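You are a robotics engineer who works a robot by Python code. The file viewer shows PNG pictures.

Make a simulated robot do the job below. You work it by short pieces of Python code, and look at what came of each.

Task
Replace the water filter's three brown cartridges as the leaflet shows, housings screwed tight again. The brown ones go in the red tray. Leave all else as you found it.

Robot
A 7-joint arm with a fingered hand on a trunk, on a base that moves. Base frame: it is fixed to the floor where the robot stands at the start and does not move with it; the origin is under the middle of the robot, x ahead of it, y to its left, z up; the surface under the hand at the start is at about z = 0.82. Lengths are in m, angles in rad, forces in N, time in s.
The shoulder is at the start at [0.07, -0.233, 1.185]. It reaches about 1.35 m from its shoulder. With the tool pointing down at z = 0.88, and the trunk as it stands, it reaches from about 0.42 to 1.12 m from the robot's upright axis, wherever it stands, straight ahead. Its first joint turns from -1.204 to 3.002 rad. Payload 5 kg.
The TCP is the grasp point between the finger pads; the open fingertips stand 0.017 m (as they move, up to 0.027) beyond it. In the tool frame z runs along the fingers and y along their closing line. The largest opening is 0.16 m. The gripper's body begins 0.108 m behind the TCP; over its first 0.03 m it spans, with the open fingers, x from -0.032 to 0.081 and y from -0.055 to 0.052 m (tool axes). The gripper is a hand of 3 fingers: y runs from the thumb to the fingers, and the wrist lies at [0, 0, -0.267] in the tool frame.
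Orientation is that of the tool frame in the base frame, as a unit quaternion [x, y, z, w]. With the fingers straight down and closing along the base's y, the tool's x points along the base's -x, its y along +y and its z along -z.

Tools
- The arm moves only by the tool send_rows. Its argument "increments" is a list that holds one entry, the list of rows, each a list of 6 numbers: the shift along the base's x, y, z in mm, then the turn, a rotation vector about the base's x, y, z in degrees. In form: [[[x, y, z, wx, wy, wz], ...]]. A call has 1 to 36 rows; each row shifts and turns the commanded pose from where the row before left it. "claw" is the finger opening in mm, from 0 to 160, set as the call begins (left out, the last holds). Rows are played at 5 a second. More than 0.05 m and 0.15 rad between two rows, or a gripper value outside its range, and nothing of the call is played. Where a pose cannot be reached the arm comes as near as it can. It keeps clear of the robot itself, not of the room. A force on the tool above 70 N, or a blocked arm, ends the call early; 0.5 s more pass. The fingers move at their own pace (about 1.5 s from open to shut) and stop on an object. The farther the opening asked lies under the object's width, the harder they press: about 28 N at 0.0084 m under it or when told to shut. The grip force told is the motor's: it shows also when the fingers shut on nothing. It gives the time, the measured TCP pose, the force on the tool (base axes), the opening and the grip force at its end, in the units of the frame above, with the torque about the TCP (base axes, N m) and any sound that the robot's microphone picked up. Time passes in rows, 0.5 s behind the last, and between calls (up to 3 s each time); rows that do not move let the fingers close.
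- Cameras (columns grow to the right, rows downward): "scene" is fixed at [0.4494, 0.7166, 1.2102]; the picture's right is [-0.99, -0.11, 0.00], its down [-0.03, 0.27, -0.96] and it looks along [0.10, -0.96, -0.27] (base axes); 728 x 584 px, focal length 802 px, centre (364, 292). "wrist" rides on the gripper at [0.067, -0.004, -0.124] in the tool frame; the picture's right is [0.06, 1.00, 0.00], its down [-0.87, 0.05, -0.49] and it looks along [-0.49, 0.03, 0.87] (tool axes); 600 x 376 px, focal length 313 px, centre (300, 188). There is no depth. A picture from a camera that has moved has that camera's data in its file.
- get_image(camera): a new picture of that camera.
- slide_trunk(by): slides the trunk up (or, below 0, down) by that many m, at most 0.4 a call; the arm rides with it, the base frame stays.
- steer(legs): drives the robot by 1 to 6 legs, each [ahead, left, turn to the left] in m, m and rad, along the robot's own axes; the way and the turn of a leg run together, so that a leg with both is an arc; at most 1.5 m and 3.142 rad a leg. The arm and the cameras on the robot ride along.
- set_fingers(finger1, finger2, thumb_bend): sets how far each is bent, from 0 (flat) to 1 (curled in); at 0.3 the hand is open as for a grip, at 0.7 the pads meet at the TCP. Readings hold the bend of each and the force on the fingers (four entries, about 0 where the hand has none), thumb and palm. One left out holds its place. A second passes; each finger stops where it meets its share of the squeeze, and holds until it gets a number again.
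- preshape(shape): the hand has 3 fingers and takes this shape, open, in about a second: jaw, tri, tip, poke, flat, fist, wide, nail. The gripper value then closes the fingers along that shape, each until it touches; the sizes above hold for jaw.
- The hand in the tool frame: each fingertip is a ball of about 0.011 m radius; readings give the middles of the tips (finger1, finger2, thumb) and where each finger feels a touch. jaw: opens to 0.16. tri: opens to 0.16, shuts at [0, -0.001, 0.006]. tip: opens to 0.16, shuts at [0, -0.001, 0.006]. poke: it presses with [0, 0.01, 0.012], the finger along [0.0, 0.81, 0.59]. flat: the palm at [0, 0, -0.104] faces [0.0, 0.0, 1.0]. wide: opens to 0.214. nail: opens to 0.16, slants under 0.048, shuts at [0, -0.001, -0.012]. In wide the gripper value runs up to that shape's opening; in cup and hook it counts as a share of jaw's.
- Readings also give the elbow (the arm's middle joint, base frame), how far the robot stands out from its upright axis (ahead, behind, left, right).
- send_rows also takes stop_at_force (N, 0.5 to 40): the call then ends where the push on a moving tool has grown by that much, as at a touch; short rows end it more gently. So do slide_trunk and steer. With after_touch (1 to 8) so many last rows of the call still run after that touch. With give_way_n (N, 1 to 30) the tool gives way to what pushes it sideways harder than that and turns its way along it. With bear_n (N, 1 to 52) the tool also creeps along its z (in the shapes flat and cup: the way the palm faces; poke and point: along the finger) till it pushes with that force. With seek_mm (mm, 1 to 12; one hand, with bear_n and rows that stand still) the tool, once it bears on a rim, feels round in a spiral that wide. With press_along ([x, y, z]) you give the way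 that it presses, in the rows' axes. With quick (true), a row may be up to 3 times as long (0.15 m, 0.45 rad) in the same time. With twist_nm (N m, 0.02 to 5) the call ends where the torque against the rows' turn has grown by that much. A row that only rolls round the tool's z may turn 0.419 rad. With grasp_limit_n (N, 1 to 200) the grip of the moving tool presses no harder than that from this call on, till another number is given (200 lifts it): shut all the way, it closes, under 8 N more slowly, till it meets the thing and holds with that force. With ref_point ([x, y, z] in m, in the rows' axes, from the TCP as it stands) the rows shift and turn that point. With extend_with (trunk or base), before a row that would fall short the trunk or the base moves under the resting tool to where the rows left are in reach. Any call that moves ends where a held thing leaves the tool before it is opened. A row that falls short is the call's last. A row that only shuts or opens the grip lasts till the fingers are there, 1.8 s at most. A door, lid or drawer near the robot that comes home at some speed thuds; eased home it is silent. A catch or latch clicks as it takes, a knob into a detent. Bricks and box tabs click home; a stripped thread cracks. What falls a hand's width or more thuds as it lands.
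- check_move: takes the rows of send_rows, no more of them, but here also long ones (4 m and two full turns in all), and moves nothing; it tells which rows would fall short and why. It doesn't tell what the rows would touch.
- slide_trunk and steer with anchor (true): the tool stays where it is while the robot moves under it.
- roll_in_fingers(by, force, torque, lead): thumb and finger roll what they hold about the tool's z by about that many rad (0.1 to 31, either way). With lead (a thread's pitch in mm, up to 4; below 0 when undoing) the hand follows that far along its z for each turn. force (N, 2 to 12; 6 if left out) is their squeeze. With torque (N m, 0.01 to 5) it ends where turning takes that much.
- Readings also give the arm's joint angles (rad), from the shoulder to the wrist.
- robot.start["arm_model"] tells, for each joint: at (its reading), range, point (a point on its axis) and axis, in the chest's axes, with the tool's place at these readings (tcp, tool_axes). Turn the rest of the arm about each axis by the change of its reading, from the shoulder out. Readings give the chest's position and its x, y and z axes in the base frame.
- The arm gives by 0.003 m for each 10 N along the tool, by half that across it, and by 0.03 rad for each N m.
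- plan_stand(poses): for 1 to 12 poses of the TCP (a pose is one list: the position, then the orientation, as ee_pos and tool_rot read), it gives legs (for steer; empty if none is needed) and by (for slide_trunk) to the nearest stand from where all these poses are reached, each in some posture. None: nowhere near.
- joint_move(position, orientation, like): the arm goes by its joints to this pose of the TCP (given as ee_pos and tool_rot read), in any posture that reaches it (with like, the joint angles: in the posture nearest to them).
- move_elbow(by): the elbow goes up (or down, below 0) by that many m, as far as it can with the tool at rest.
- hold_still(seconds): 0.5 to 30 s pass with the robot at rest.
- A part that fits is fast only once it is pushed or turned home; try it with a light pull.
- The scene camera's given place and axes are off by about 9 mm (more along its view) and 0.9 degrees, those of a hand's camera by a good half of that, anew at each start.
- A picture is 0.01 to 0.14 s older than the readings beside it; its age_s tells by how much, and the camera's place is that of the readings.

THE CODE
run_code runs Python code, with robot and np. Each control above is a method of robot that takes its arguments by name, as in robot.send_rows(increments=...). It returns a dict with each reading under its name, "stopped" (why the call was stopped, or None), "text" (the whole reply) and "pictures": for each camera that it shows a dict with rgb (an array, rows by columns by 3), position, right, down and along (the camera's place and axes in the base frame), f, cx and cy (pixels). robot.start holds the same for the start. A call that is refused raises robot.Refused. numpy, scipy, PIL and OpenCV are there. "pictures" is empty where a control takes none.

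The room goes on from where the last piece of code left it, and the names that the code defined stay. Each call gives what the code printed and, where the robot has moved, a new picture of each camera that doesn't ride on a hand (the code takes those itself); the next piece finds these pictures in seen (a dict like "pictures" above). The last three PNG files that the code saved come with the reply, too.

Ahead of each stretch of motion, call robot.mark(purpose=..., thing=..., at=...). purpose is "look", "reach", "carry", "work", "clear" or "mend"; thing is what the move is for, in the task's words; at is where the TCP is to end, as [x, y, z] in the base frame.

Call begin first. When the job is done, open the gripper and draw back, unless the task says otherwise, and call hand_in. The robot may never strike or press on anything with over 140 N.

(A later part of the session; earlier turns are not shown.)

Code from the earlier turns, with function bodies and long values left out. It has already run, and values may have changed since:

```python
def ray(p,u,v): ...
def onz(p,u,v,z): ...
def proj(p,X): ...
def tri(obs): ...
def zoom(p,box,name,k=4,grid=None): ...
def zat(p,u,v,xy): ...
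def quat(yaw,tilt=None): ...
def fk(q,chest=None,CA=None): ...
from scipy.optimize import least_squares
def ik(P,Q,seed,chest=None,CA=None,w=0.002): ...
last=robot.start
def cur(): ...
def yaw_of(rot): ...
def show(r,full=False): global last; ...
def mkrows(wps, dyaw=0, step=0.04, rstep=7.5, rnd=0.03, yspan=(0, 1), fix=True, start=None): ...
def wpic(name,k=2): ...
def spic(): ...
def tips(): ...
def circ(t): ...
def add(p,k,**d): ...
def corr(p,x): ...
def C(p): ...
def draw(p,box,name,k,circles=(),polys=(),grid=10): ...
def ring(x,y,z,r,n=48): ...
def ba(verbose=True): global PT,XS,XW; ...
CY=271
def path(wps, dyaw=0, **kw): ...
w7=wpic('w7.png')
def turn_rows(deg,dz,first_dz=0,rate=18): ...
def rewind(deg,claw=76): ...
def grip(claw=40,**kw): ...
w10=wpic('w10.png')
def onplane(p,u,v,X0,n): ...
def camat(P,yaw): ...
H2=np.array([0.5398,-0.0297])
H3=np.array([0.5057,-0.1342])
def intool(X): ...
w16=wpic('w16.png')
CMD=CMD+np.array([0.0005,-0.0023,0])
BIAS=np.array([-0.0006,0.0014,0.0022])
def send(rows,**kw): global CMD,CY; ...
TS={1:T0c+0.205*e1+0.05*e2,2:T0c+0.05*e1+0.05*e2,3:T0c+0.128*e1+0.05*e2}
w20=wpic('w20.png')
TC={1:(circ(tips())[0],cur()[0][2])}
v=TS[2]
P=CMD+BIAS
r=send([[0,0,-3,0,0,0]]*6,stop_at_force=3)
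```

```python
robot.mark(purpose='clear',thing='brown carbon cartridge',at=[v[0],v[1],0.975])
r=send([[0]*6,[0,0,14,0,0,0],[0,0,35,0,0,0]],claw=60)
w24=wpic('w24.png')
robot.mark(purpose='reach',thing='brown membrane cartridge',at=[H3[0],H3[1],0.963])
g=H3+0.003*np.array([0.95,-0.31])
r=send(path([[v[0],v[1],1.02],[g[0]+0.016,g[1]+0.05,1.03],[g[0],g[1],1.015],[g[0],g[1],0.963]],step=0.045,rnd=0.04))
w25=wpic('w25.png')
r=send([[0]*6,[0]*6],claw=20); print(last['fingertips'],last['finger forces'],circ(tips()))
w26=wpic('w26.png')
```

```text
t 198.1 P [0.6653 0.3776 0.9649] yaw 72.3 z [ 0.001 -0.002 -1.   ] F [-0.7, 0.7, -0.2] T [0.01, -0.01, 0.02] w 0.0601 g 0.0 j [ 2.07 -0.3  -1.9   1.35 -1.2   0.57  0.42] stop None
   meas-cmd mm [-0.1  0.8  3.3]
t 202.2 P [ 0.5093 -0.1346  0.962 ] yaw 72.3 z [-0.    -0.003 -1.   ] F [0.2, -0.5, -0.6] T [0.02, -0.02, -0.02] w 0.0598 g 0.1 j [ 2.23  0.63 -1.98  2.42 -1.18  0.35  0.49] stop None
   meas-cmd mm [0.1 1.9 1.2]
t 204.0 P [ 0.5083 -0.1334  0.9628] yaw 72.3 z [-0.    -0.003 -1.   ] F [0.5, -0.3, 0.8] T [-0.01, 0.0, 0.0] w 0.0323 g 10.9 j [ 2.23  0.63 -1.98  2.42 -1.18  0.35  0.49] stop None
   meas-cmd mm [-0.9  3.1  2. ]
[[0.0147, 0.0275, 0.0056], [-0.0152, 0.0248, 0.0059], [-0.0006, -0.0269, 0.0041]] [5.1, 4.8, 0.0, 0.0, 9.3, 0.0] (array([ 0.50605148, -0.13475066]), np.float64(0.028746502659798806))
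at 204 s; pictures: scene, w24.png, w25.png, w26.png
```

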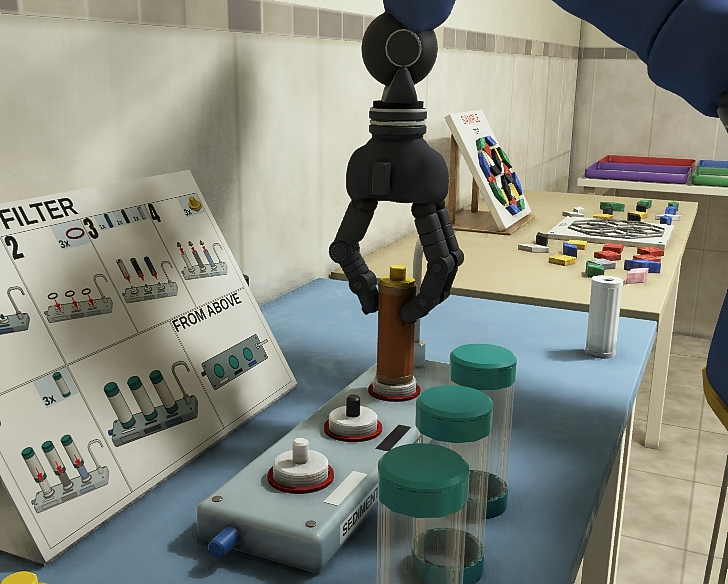

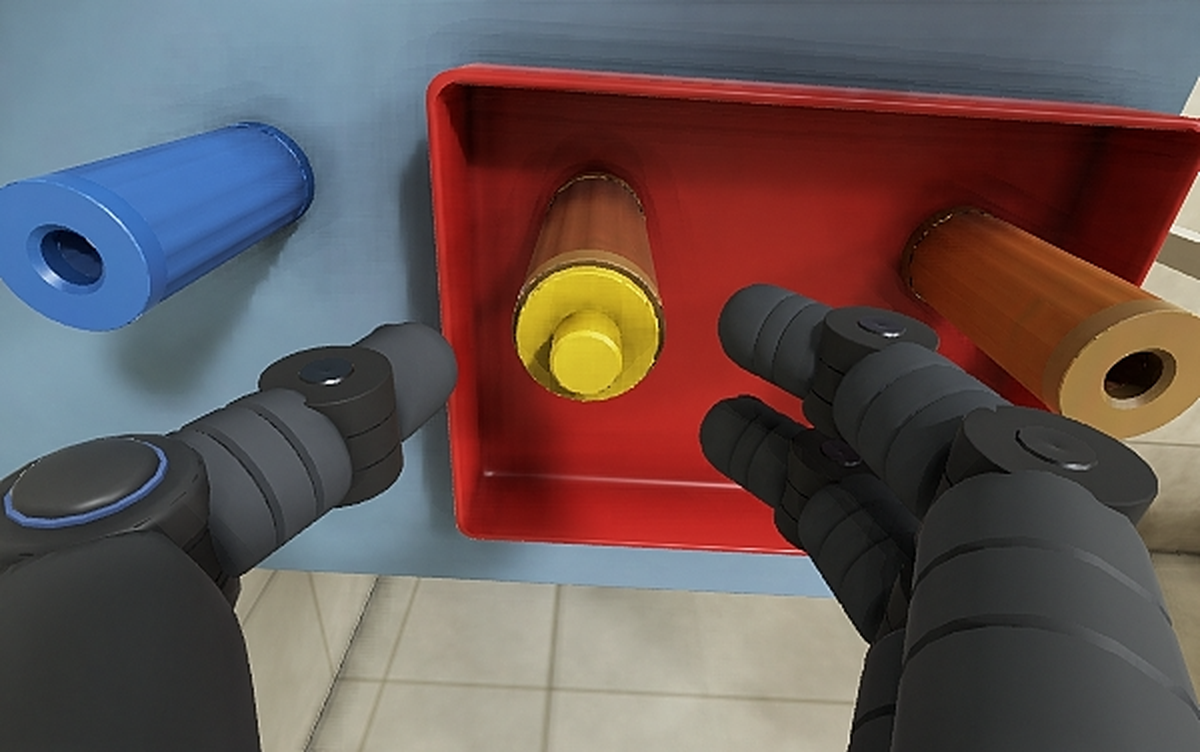

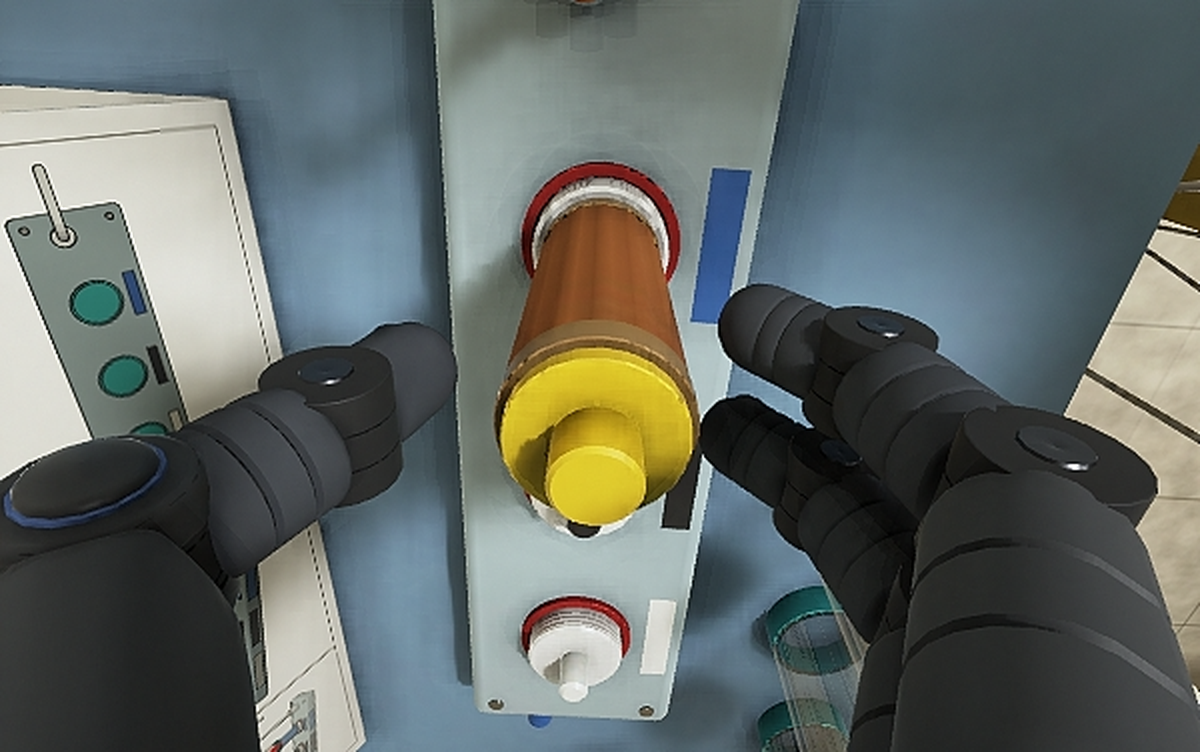

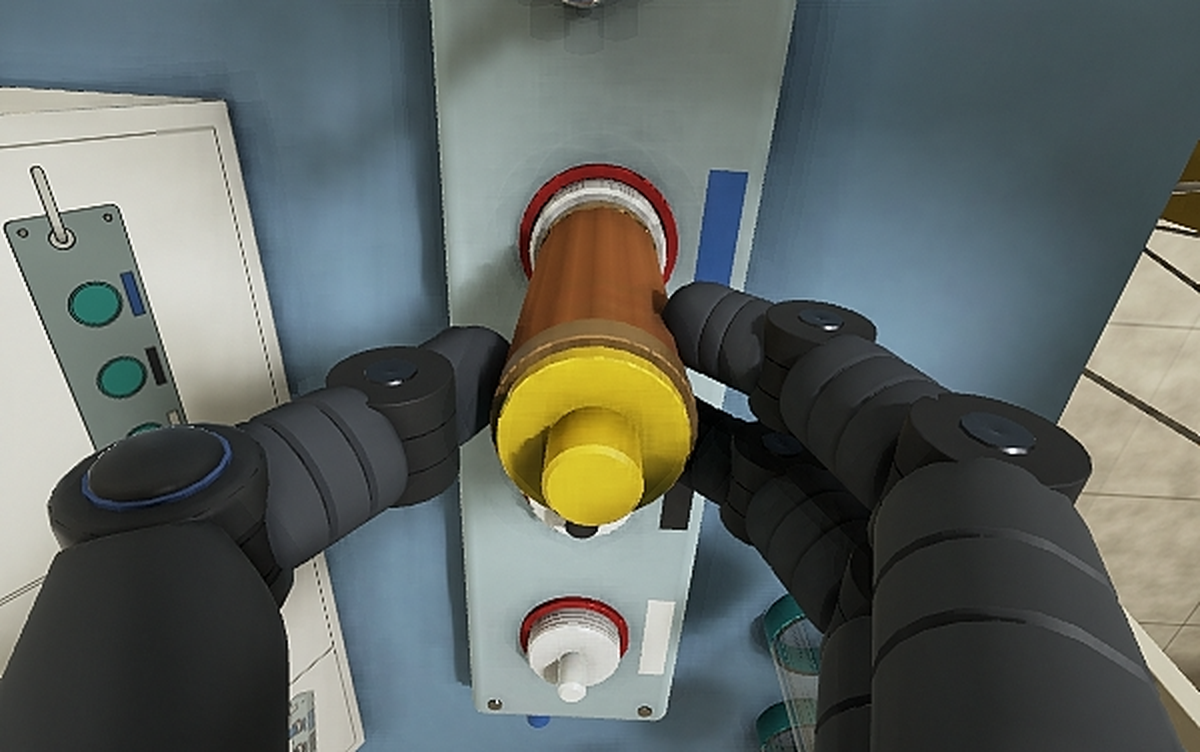

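```python
print('blue top',tri([(C(w24),33,128),(C(w20),173.5,366),(C(w16),177,356.5),(C(w7),188.5,273.5),(C(w10),193.5,321)]))
print('blue at z',onz(C(w24),33,128,0.932))
print('plug2',onz(C(w24),293,181.5,0.9535),'c1',onz(C(w24),569,189,0.935))
v=(TC[1][0]+TC[2][0])/2+np.array([0.001,-0.002])
robot.mark(purpose='carry',thing='brown membrane cartridge',at=[v[0],v[1],0.916])
r=send([[0,0,4,0,0,0]]*2,stop_at_force=8)
assert not r['stopped']
P=CMD+BIAS
rows=path([[P[0],P[1],1.035],[0.585,0.10,1.03],[v[0],v[1],1.02],[v[0],v[1],0.923]],dyaw=-90,step=0.04,rnd=0.035,yspan=(0.13,0.85))
print(robot.check_move(increments=[rows.tolist()])['text'].split('\n')[0])
r=send(rows)
w27=wpic('w27.png')
r=send([[0,0,-3,0,0,0]]*6,stop_at_force=3)
TC[3]=(circ(tips())[0],cur()[0][2]);print(TC)
```

```text
blue top (array([0.79025684, 0.3231202 , 0.93254499]), [array([-0.3,  1. ]), array([0.3, 1.5]), array([-0.7,  0.3]), array([ 1.1, -0.3]), array([-0.6, -1.1])])
blue at z [0.79030334 0.3227656  0.932     ]
plug2 [0.66429954 0.37574775 0.9535    ] c1 [0.51927312 0.42816651 0.935     ]
t 204.9 P [ 0.5087 -0.1346  0.9709] yaw 72.3 z [-0.    -0.003 -1.   ] F [-0.1, -0.5, -1.7] T [0.02, -0.01, -0.01] w 0.0322 g 15.9 j [ 2.24  0.63 -1.97  2.42 -1.19  0.37  0.49] stop None
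   meas-cmd mm [-0.5  1.9  2.1]
every row is in reach
t 209.8 P [0.5901 0.403  0.9226] yaw -17.6 z [-0.002  0.    -1.   ] F [-0.6, -1.2, -0.6] T [-0.01, -0.02, -0.03] w 0.0316 g 16.3 j [ 2.03 -0.33 -1.85  1.46 -1.18  0.47  2.13] stop None
   meas-cmd mm [-0.9  2.1  1.8]
t 211.3 P [0.5904 0.4019 0.9156] yaw -17.6 z [-0.002  0.    -1.   ] F [-0.9, -1.0, -1.1] T [0.0, -0.01, -0.03] w 0.0317 g 16.0 j [ 2.02 -0.34 -1.85  1.46 -1.18  0.46  2.13] stop stopped in row 5: the force on the tool changed by as much as was asked; the commanded pose now lies on the row's line, as far along as the tool got
{1: (array([0.51664838, 0.42970334]), np.float64(0.9149)), 2: (array([0.66211401, 0.37892801]), np.float64(0.9148)), 3: (array([0.5873528 , 0.40420104]), np.float64(0.9156))}
at 211 s; pictures: scene, w27.png
```

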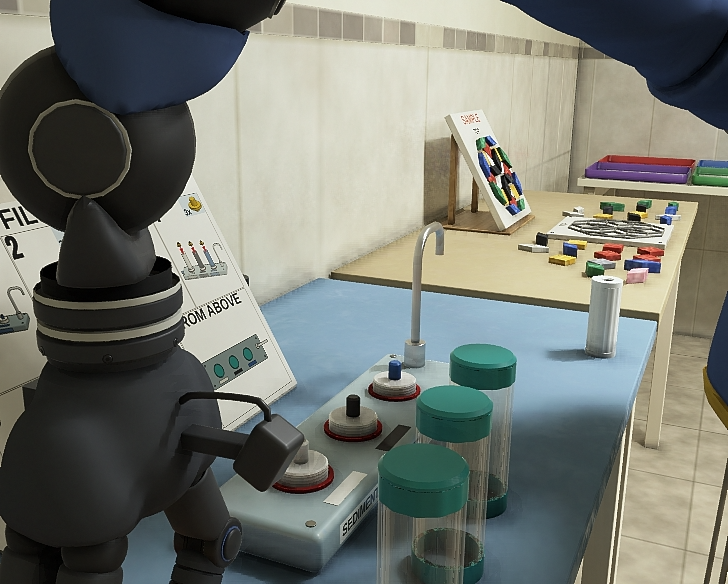

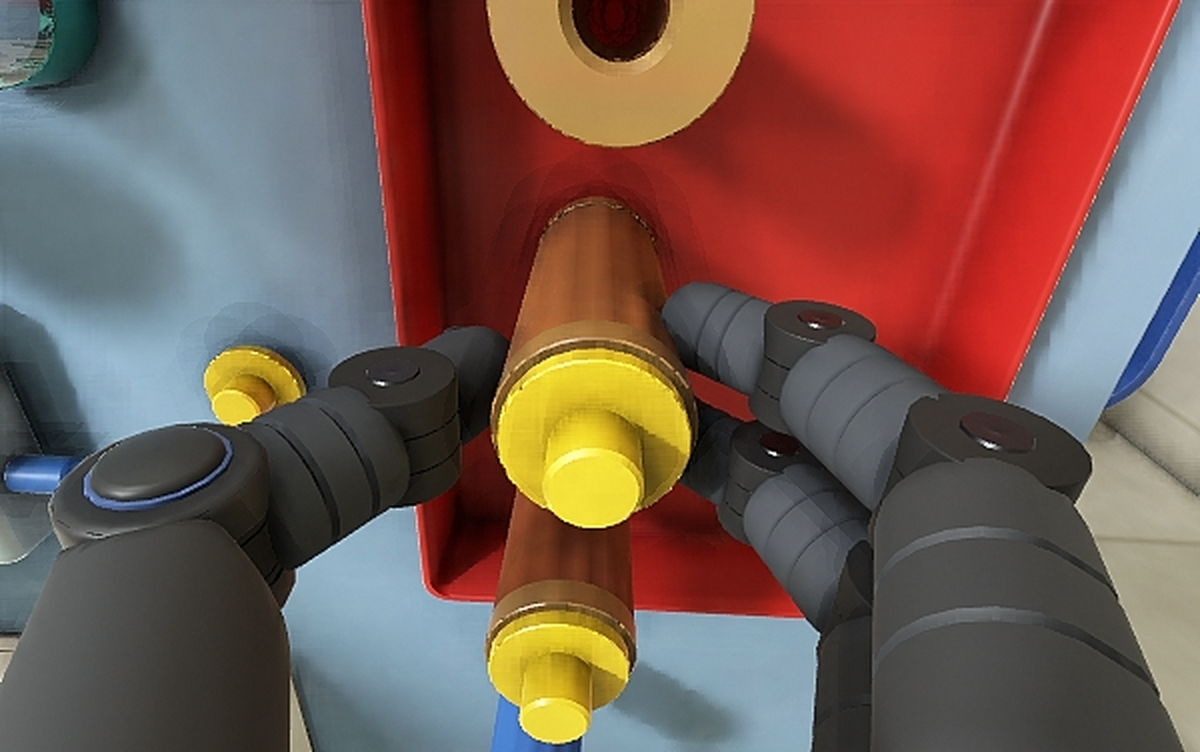

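```python
def ty(yaw): return np.array([-np.sin(np.radians(yaw)),np.cos(np.radians(yaw))])
robot.mark(purpose='clear',thing='brown membrane cartridge',at=[v[0],v[1],0.965])
r=send([[0]*6,[0,0,14,0,0,0],[0,0,35,0,0,0]],claw=60)
w28=wpic('w28.png')
BL=np.array([0.7903,0.323]); g=BL-0.0027*ty(30)
robot.mark(purpose='reach',thing='blue membrane cartridge',at=[g[0],g[1],0.913])
rows=path([[v[0],v[1],1.0],[g[0],g[1],0.995],[g[0],g[1],0.913]],dyaw=30-CY,step=0.035,rnd=0.03,yspan=(0.1,0.8))
print(robot.check_move(increments=[rows.tolist()])['text'].split('\n')[0])
r=send(rows)
w29=wpic('w29.png')
```

```text
t 213.3 P [0.589  0.4015 0.964 ] yaw -17.6 z [-0.004  0.001 -1.   ] F [-0.6, 0.3, 0.0] T [0.0, -0.04, 0.0] w 0.0607 g 0.1 j [ 2.07 -0.32 -1.81  1.45 -1.23  0.51  2.11] stop None
   meas-cmd mm [-2.   0.6  1.6]
every row is in reach
t 216.1 P [0.7914 0.32   0.9121] yaw 30.4 z [-0.004 -0.001 -1.   ] F [0.3, -0.5, 1.0] T [0.01, 0.04, 0.0] w 0.0607 g 0.1 j [ 2.02 -0.3  -2.13  1.18 -1.07  0.65  0.98] stop None
   meas-cmd mm [-0.9  0.7  1.3]
at 216 s; pictures: scene, w28.png, w29.png
```

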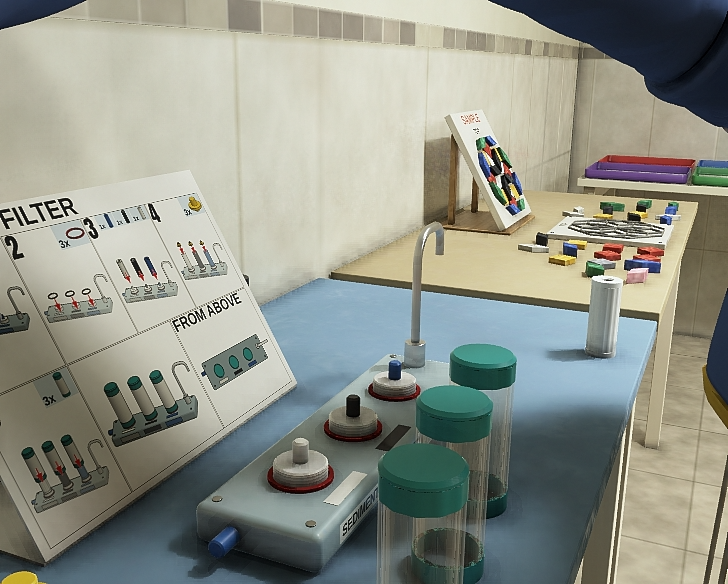

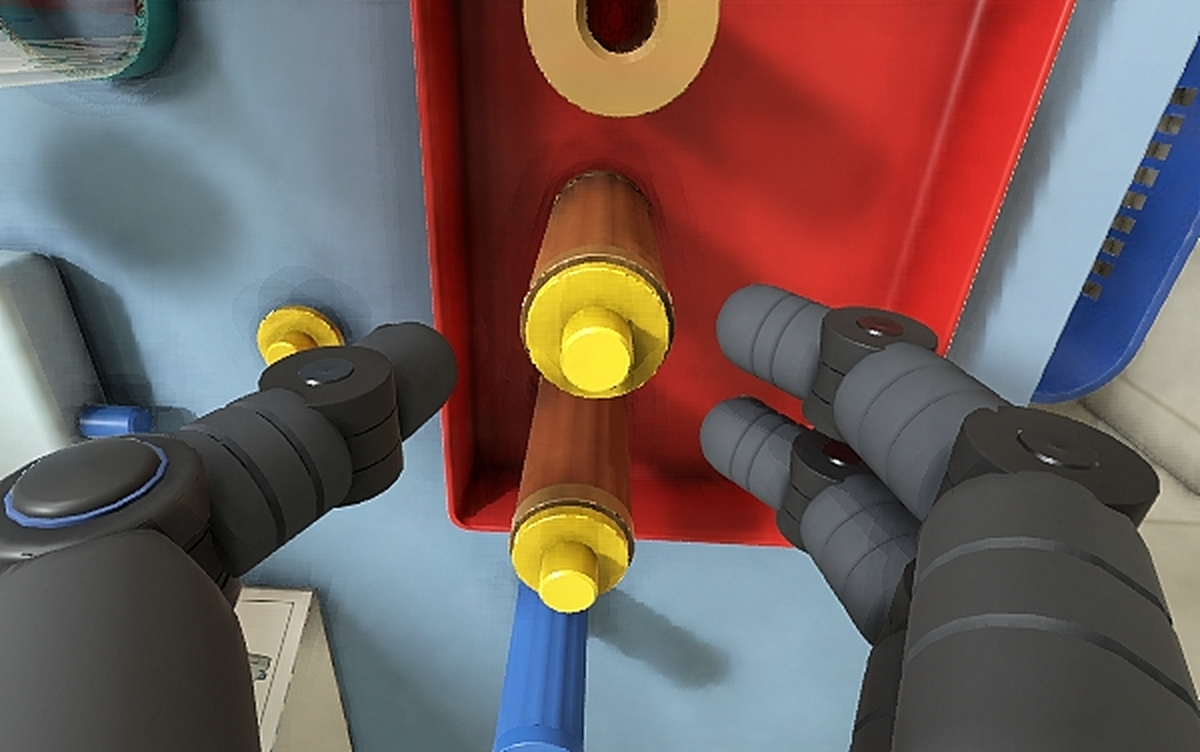

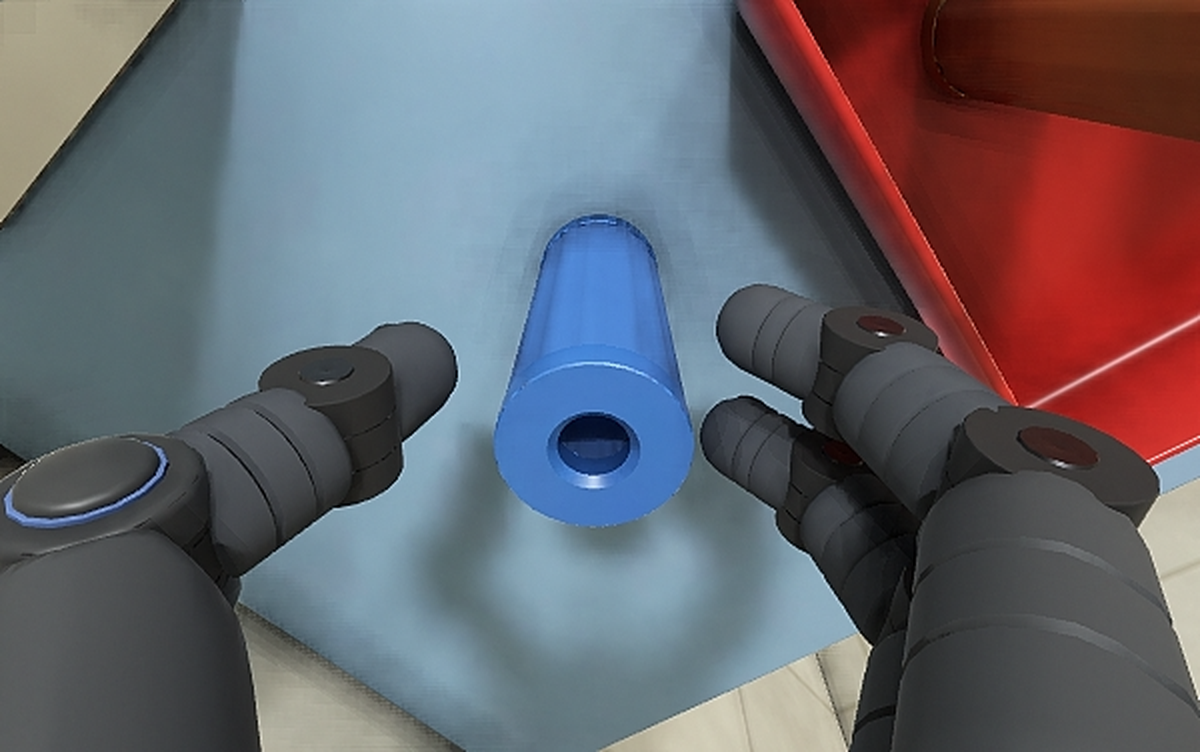

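```python
r=send([[0]*6,[0]*6],claw=20); print(last['fingertips'],last['finger forces'],circ(tips()))
w30=wpic('w30.png')
g=H3-0.0027*ty(72.3)
robot.mark(purpose='carry',thing='blue membrane cartridge',at=[g[0],g[1],0.963])
P=CMD+BIAS
rows=path([[P[0],P[1],1.0],[0.62,0.16,1.03],[g[0],g[1],1.03],[g[0],g[1],0.991]],dyaw=42,step=0.04,rnd=0.035,yspan=(0.1,0.8))
r=send(rows)
s10=spic(); zoom(s10,(355,330,435,410),'a.png',12,10)
w31=wpic('w31.png')
```

```text
t 217.5 P [0.7914 0.3203 0.912 ] yaw 30.4 z [-0.004 -0.001 -1.   ] F [-1.0, 1.1, -0.3] T [-0.02, 0.0, 0.01] w 0.033 g 11.0 j [ 2.02 -0.3  -2.13  1.18 -1.07  0.65  0.99] stop None
   meas-cmd mm [-0.9  1.   1.2]
[[0.0152, 0.0233, 0.0046], [-0.0151, 0.0276, 0.0062], [0.0001, -0.0268, 0.0039]] [2.5, 6.2, 0.1, 0.1, 8.7, 0.0] (array([0.79347313, 0.32333129]), np.float64(0.028569981637103923))
t 222.2 P [ 0.5091 -0.1343  0.9887] yaw 72.0 z [-0.003 -0.002 -1.   ] F [0.1, -0.1, -1.6] T [0.0, 0.01, 0.0] w 0.0293 g 16.0 j [ 2.4   0.58 -2.12  2.41 -1.05  0.42  0.48] stop None
   meas-cmd mm [ 0.2  2.1 -0.1]
at 222 s; pictures: scene, w30.png, a.png, w31.png
```

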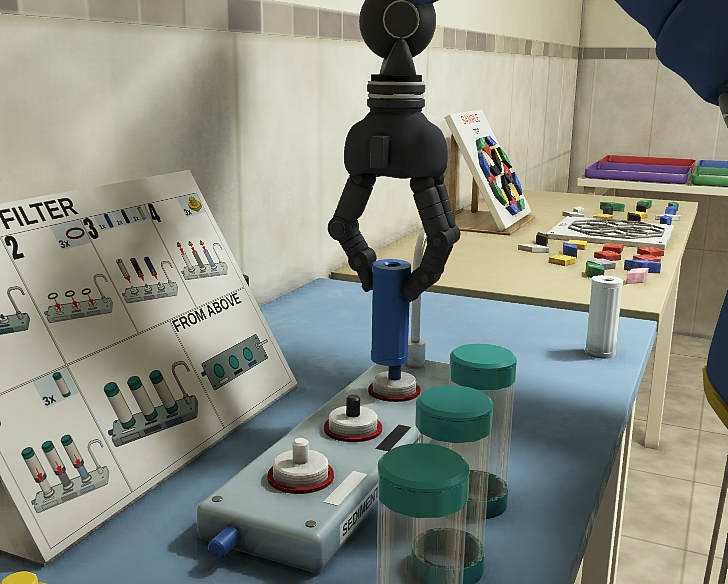

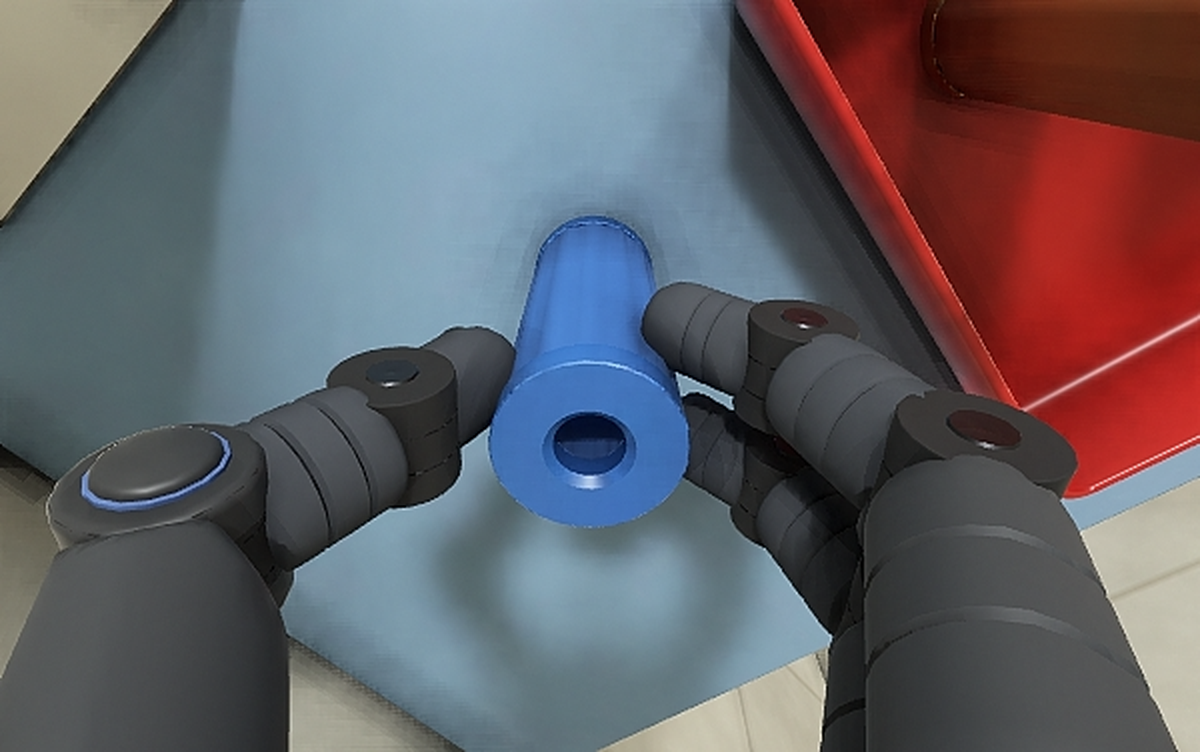

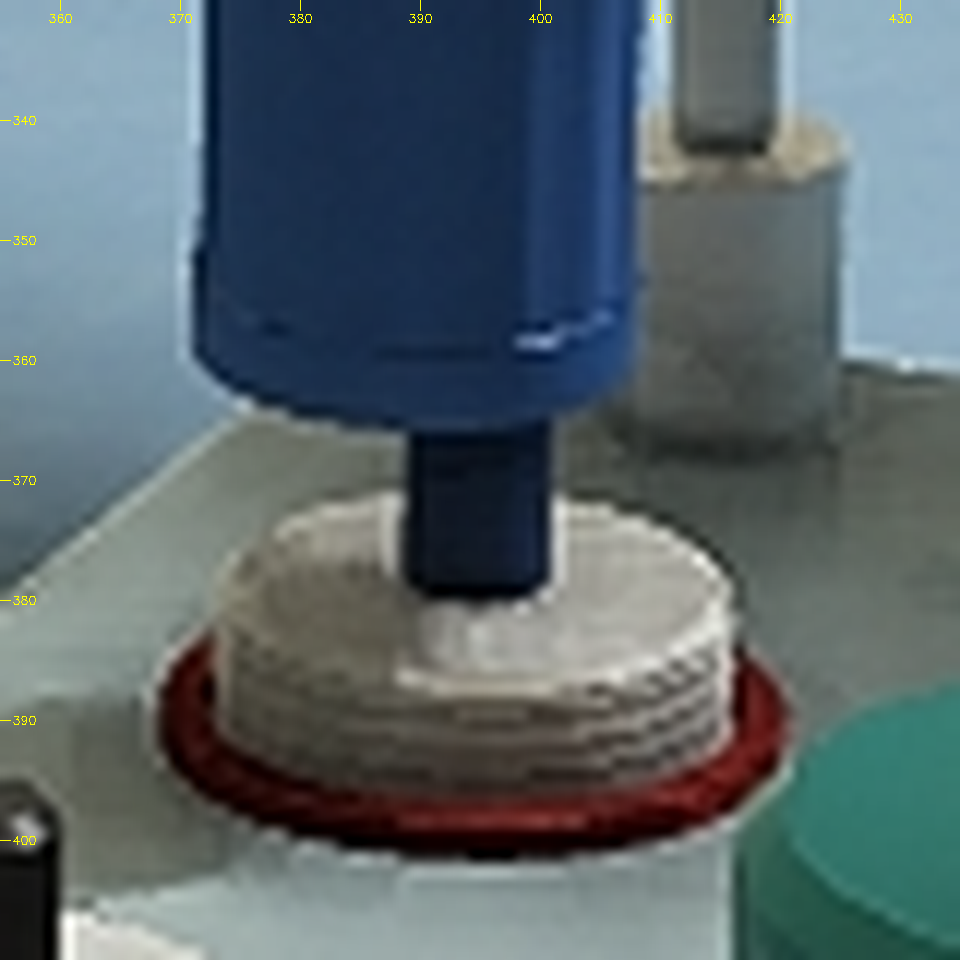

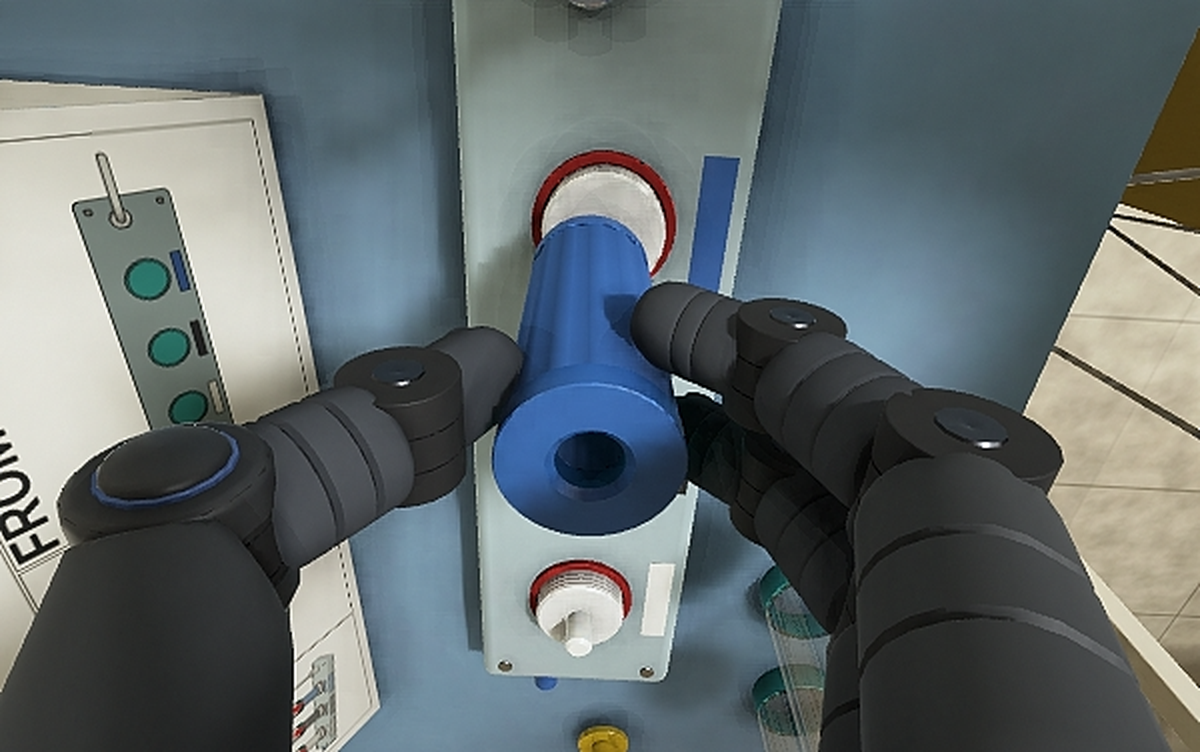

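```python
from scipy.ndimage import map_coordinates
def fitcirc(p,xy,z,rad,a0,a1,srch=3.5,fitr=False,n=40,it=3,outimg=None):
    # fit a horizontal circle to the strongest edges; angles in deg about base z
    c=C(p);img=p['rgb'].astype(float);xy=np.array(xy,float)
    ang=np.radians(np.linspace(a0,a1,n))
    for k in range(it):
        pts=[]
        for t in ang:
            f=lambda r_:proj(c,[xy[0]+r_*np.cos(t),xy[1]+r_*np.sin(t),z])
            u0=f(rad);tg=proj(c,[xy[0]+rad*np.cos(t+.01),xy[1]+rad*np.sin(t+.01),z])-u0;nn=np.array([tg[1],-tg[0]])/np.linalg.norm(tg)
            ss=np.arange(-srch,srch+.01,0.1) if k==0 else np.arange(-1.5,1.51,0.1)
            q=u0[None]+ss[:,None]*nn
            g=0
            for ch in range(3):
                A=map_coordinates(img[...,ch],[(q+nn*.6)[:,1]-.5,(q+nn*.6)[:,0]-.5],order=1);B=map_coordinates(img[...,ch],[(q-nn*.6)[:,1]-.5,(q-nn*.6)[:,0]-.5],order=1);g=g+(A-B)**2
            pts.append(q[np.argmax(g)])
        W=np.array([onz(c,u,v,z)[:2] for u,v in pts])
        if fitr:
            s=least_squares(lambda x:np.linalg.norm(W-x[:2],axis=1)-x[2],np.r_[xy,rad],loss='soft_l1',f_scale=0.0003);xy=s.x[:2];rad=s.x[2]
        else:
            s=least_squares(lambda x:np.linalg.norm(W-x,axis=1)-rad,xy,loss='soft_l1',f_scale=0.0003);xy=s.x
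    return xy.round(4),round(rad,4),round(float(np.median(np.abs(s.fun))),5)
print(last['fingertips'],last['finger forces'])
c=C(w31)
print('ring',fitcirc(w31,H3,0.859,0.0305,-108-75,-108+100,fitr=True))
ZB=0.8985
b0=onz(c,297,107.5,ZB)[:2]+0.0205*np.array([0.309,0.951]);print(b0)
print('foot',fitcirc(w31,b0,ZB,0.0205,-108-55,-108+55))
t0=onz(c,295,233,ZB+0.11)[:2]; print('top',fitcirc(w31,t0,ZB+0.11,0.0205,0,360,fitr=True))
cs=C(s10)
print('scene foot',zat(cs,389.5,359.3,b0),'spigot',zat(cs,394.8,364,H3),'top',zat(cs,391.5,263.5,t0))
draw(w31,(235,65,355,275),'a.png',5,[],[ring(*H3,0.859,0.0305),ring(*b0,ZB,0.0205),ring(*t0,ZB+0.11,0.0205)])
zoom(s10,(350,230,440,410),'b.png',6,10)
```

```text
[[0.0152, 0.0202, 0.0051], [-0.0151, 0.0276, 0.0062], [0.0001, -0.0244, 0.0036]] [3.5, 9.2, 0.0, 0.0, 12.1, 0.0]
ring (array([ 0.5071, -0.1344]), np.float64(0.0295), 0.00017)
[ 0.51291607 -0.12986444]
foot (array([ 0.513, -0.13 ]), 0.0205, 0.00013)
top (array([ 0.5122, -0.1257]), np.float64(0.0206), 0.00025)
scene foot [ 0.51210664 -0.12992491  0.89730921] spigot [ 0.50638468 -0.13415375  0.89044695] top [ 0.51131185 -0.12555082  1.0079912 ]
at 222 s; pictures: a.png, b.png
```

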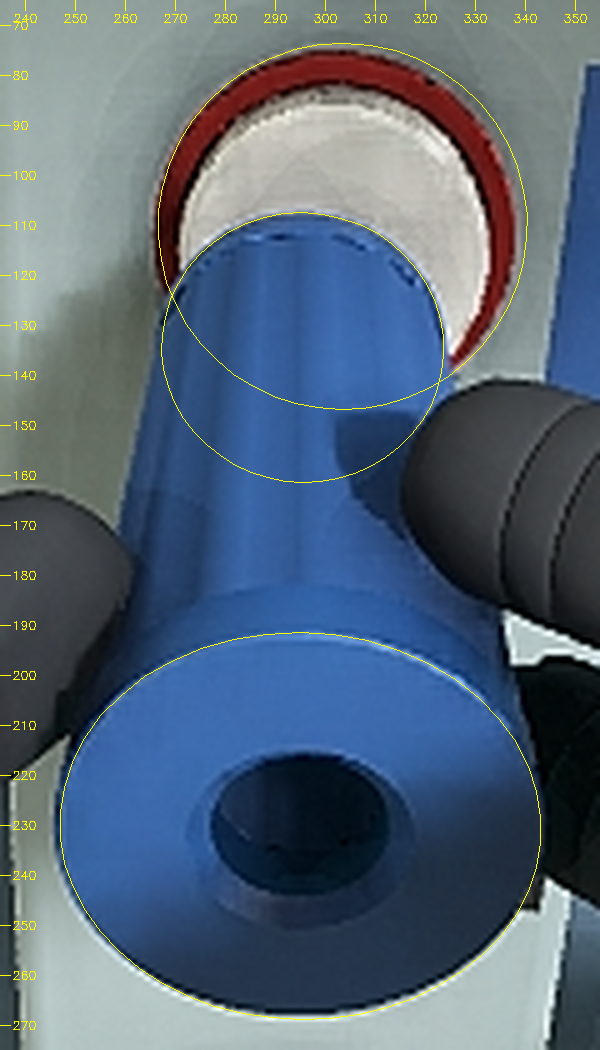

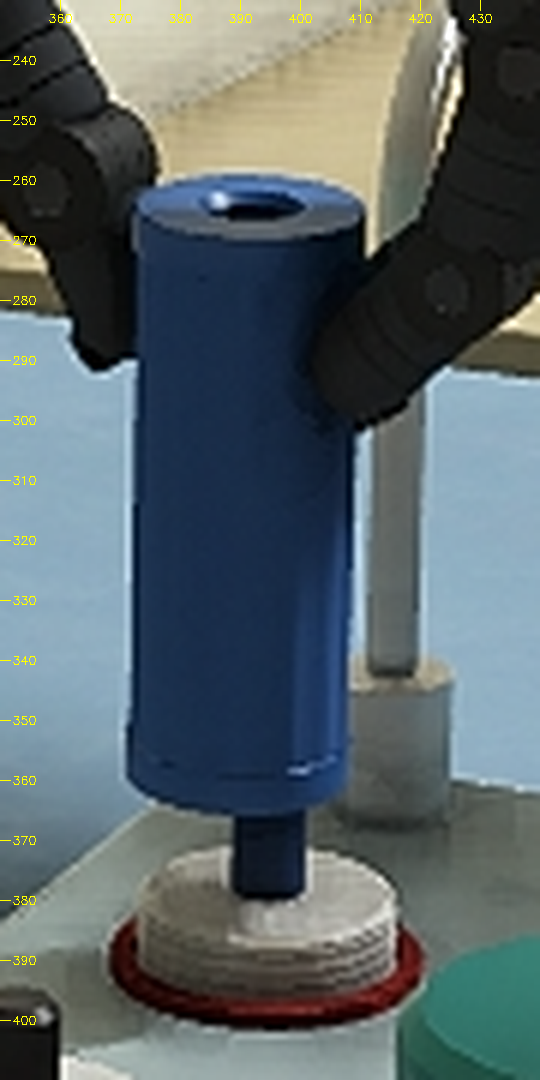

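```python
r=send([[-2.65,-3.95,0,1.1,0.2,0]]*2)
TILT=np.array([2.2,0.4])
s10=spic(); zoom(s10,(355,330,435,410),'a.png',10,10)
w31=wpic('w31.png')
def meas_cart(w,H,ZB,az=-108):
    c=C(w)
    rg=fitcirc(w,H,0.859,0.0295,az-75,az+75,srch=3)
    ft=fitcirc(w,rg[0],ZB,0.0205,az-50,az+50,srch=5)
    tp=fitcirc(w,ft[0],ZB+0.11,0.0205,0,360,srch=7,fitr=True)
    print('ring',rg,'foot',ft,'top',tp,'off',(ft[0]-rg[0])*1000,'lean',(tp[0]-ft[0])*1000)
    draw(w,(235,65,355,275),'b.png',5,[],[ring(*rg[0],0.859,0.0295),ring(*ft[0],ZB,0.0205),ring(*tp[0],ZB+0.11,tp[1])])
    return rg[0],ft[0],tp[0]
meas_cart(w31,H3,0.898);print(last['fingertips'])
```

```text
t 222.9 P [ 0.5044 -0.143   0.988 ] yaw 72.0 z [-0.006  0.042 -0.999] F [0.0, 0.6, -1.1] T [0.02, -0.03, -0.03] w 0.0293 g 16.0 j [ 2.4   0.64 -2.13  2.43 -1.03  0.41  0.47] stop None
   meas-cmd mm [ 0.8  1.3 -0.8]
ring (array([ 0.507 , -0.1344]), 0.0295, 0.00015) foot (array([ 0.5065, -0.1339]), 0.0205, 0.0001) top (array([ 0.5062, -0.1344]), np.float64(0.0207), 9e-05) off [-0.5  0.5] lean [-0.3 -0.5]
[[0.0152, 0.0202, 0.0051], [-0.0151, 0.0276, 0.0062], [0.0001, -0.0244, 0.0036]]
at 223 s; pictures: scene, a.png, w31.png, b.png
```

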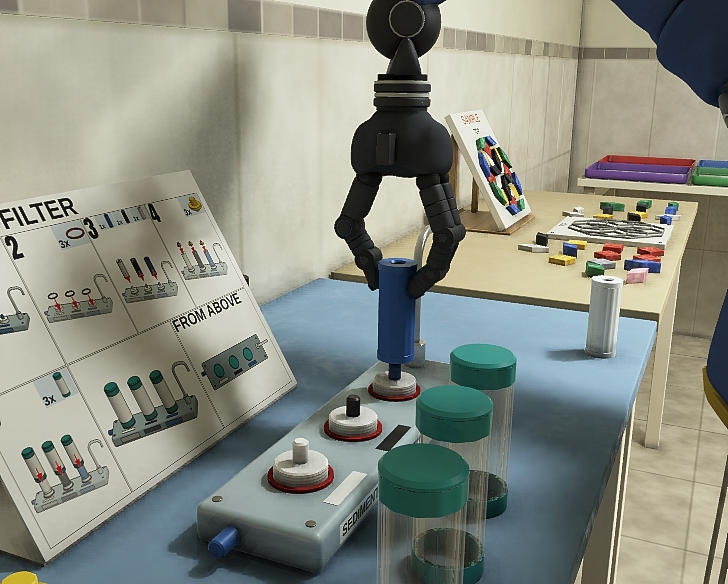

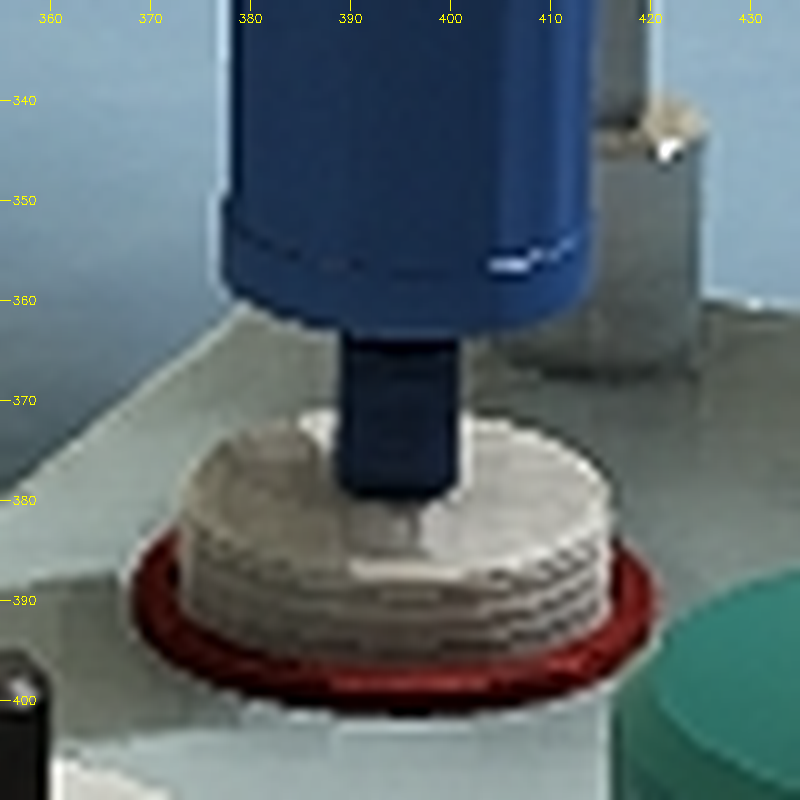

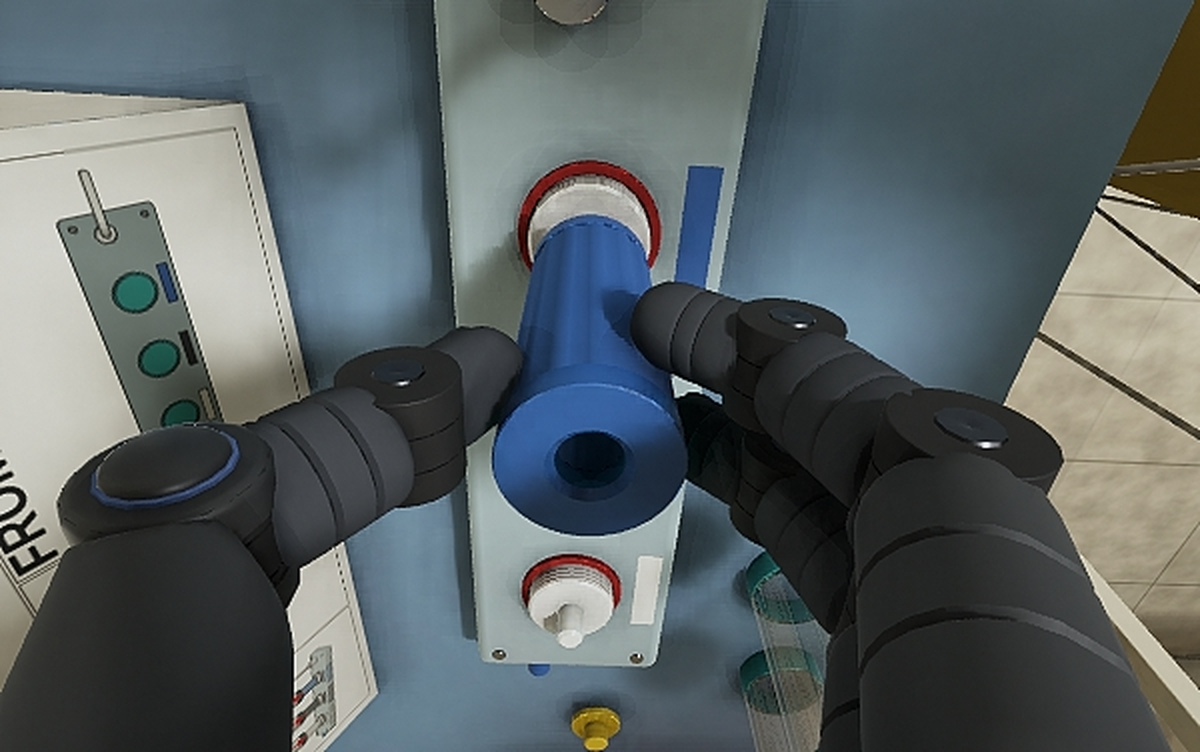

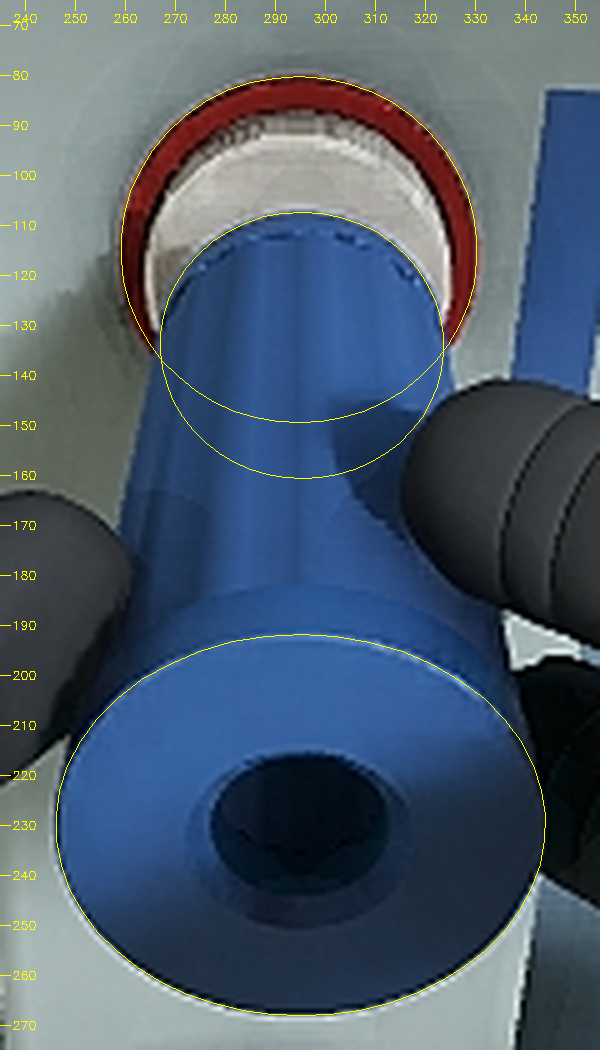

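```python
r=send([[0.5,-0.4,-3,0,0,0]]+[[0,0,-4,0,0,0]]*8,stop_at_force=5)
s10=spic(); zoom(s10,(355,330,435,410),'a.png',10,10)
w32=wpic('w32.png')
```

```text
t 225.2 P [ 0.5045 -0.1421  0.9632] yaw 71.9 z [-0.007  0.04  -0.999] F [0.7, 0.1, -0.1] T [-0.04, -0.01, 0.01] w 0.03 g 16.2 j [ 2.36  0.63 -2.15  2.44 -1.02  0.35  0.47] stop stopped in row 9: the force on the tool changed by as much as was asked; the commanded pose now lies on the row's line, as far along as the tool got
at 225 s; pictures: scene, a.png, w32.png
```

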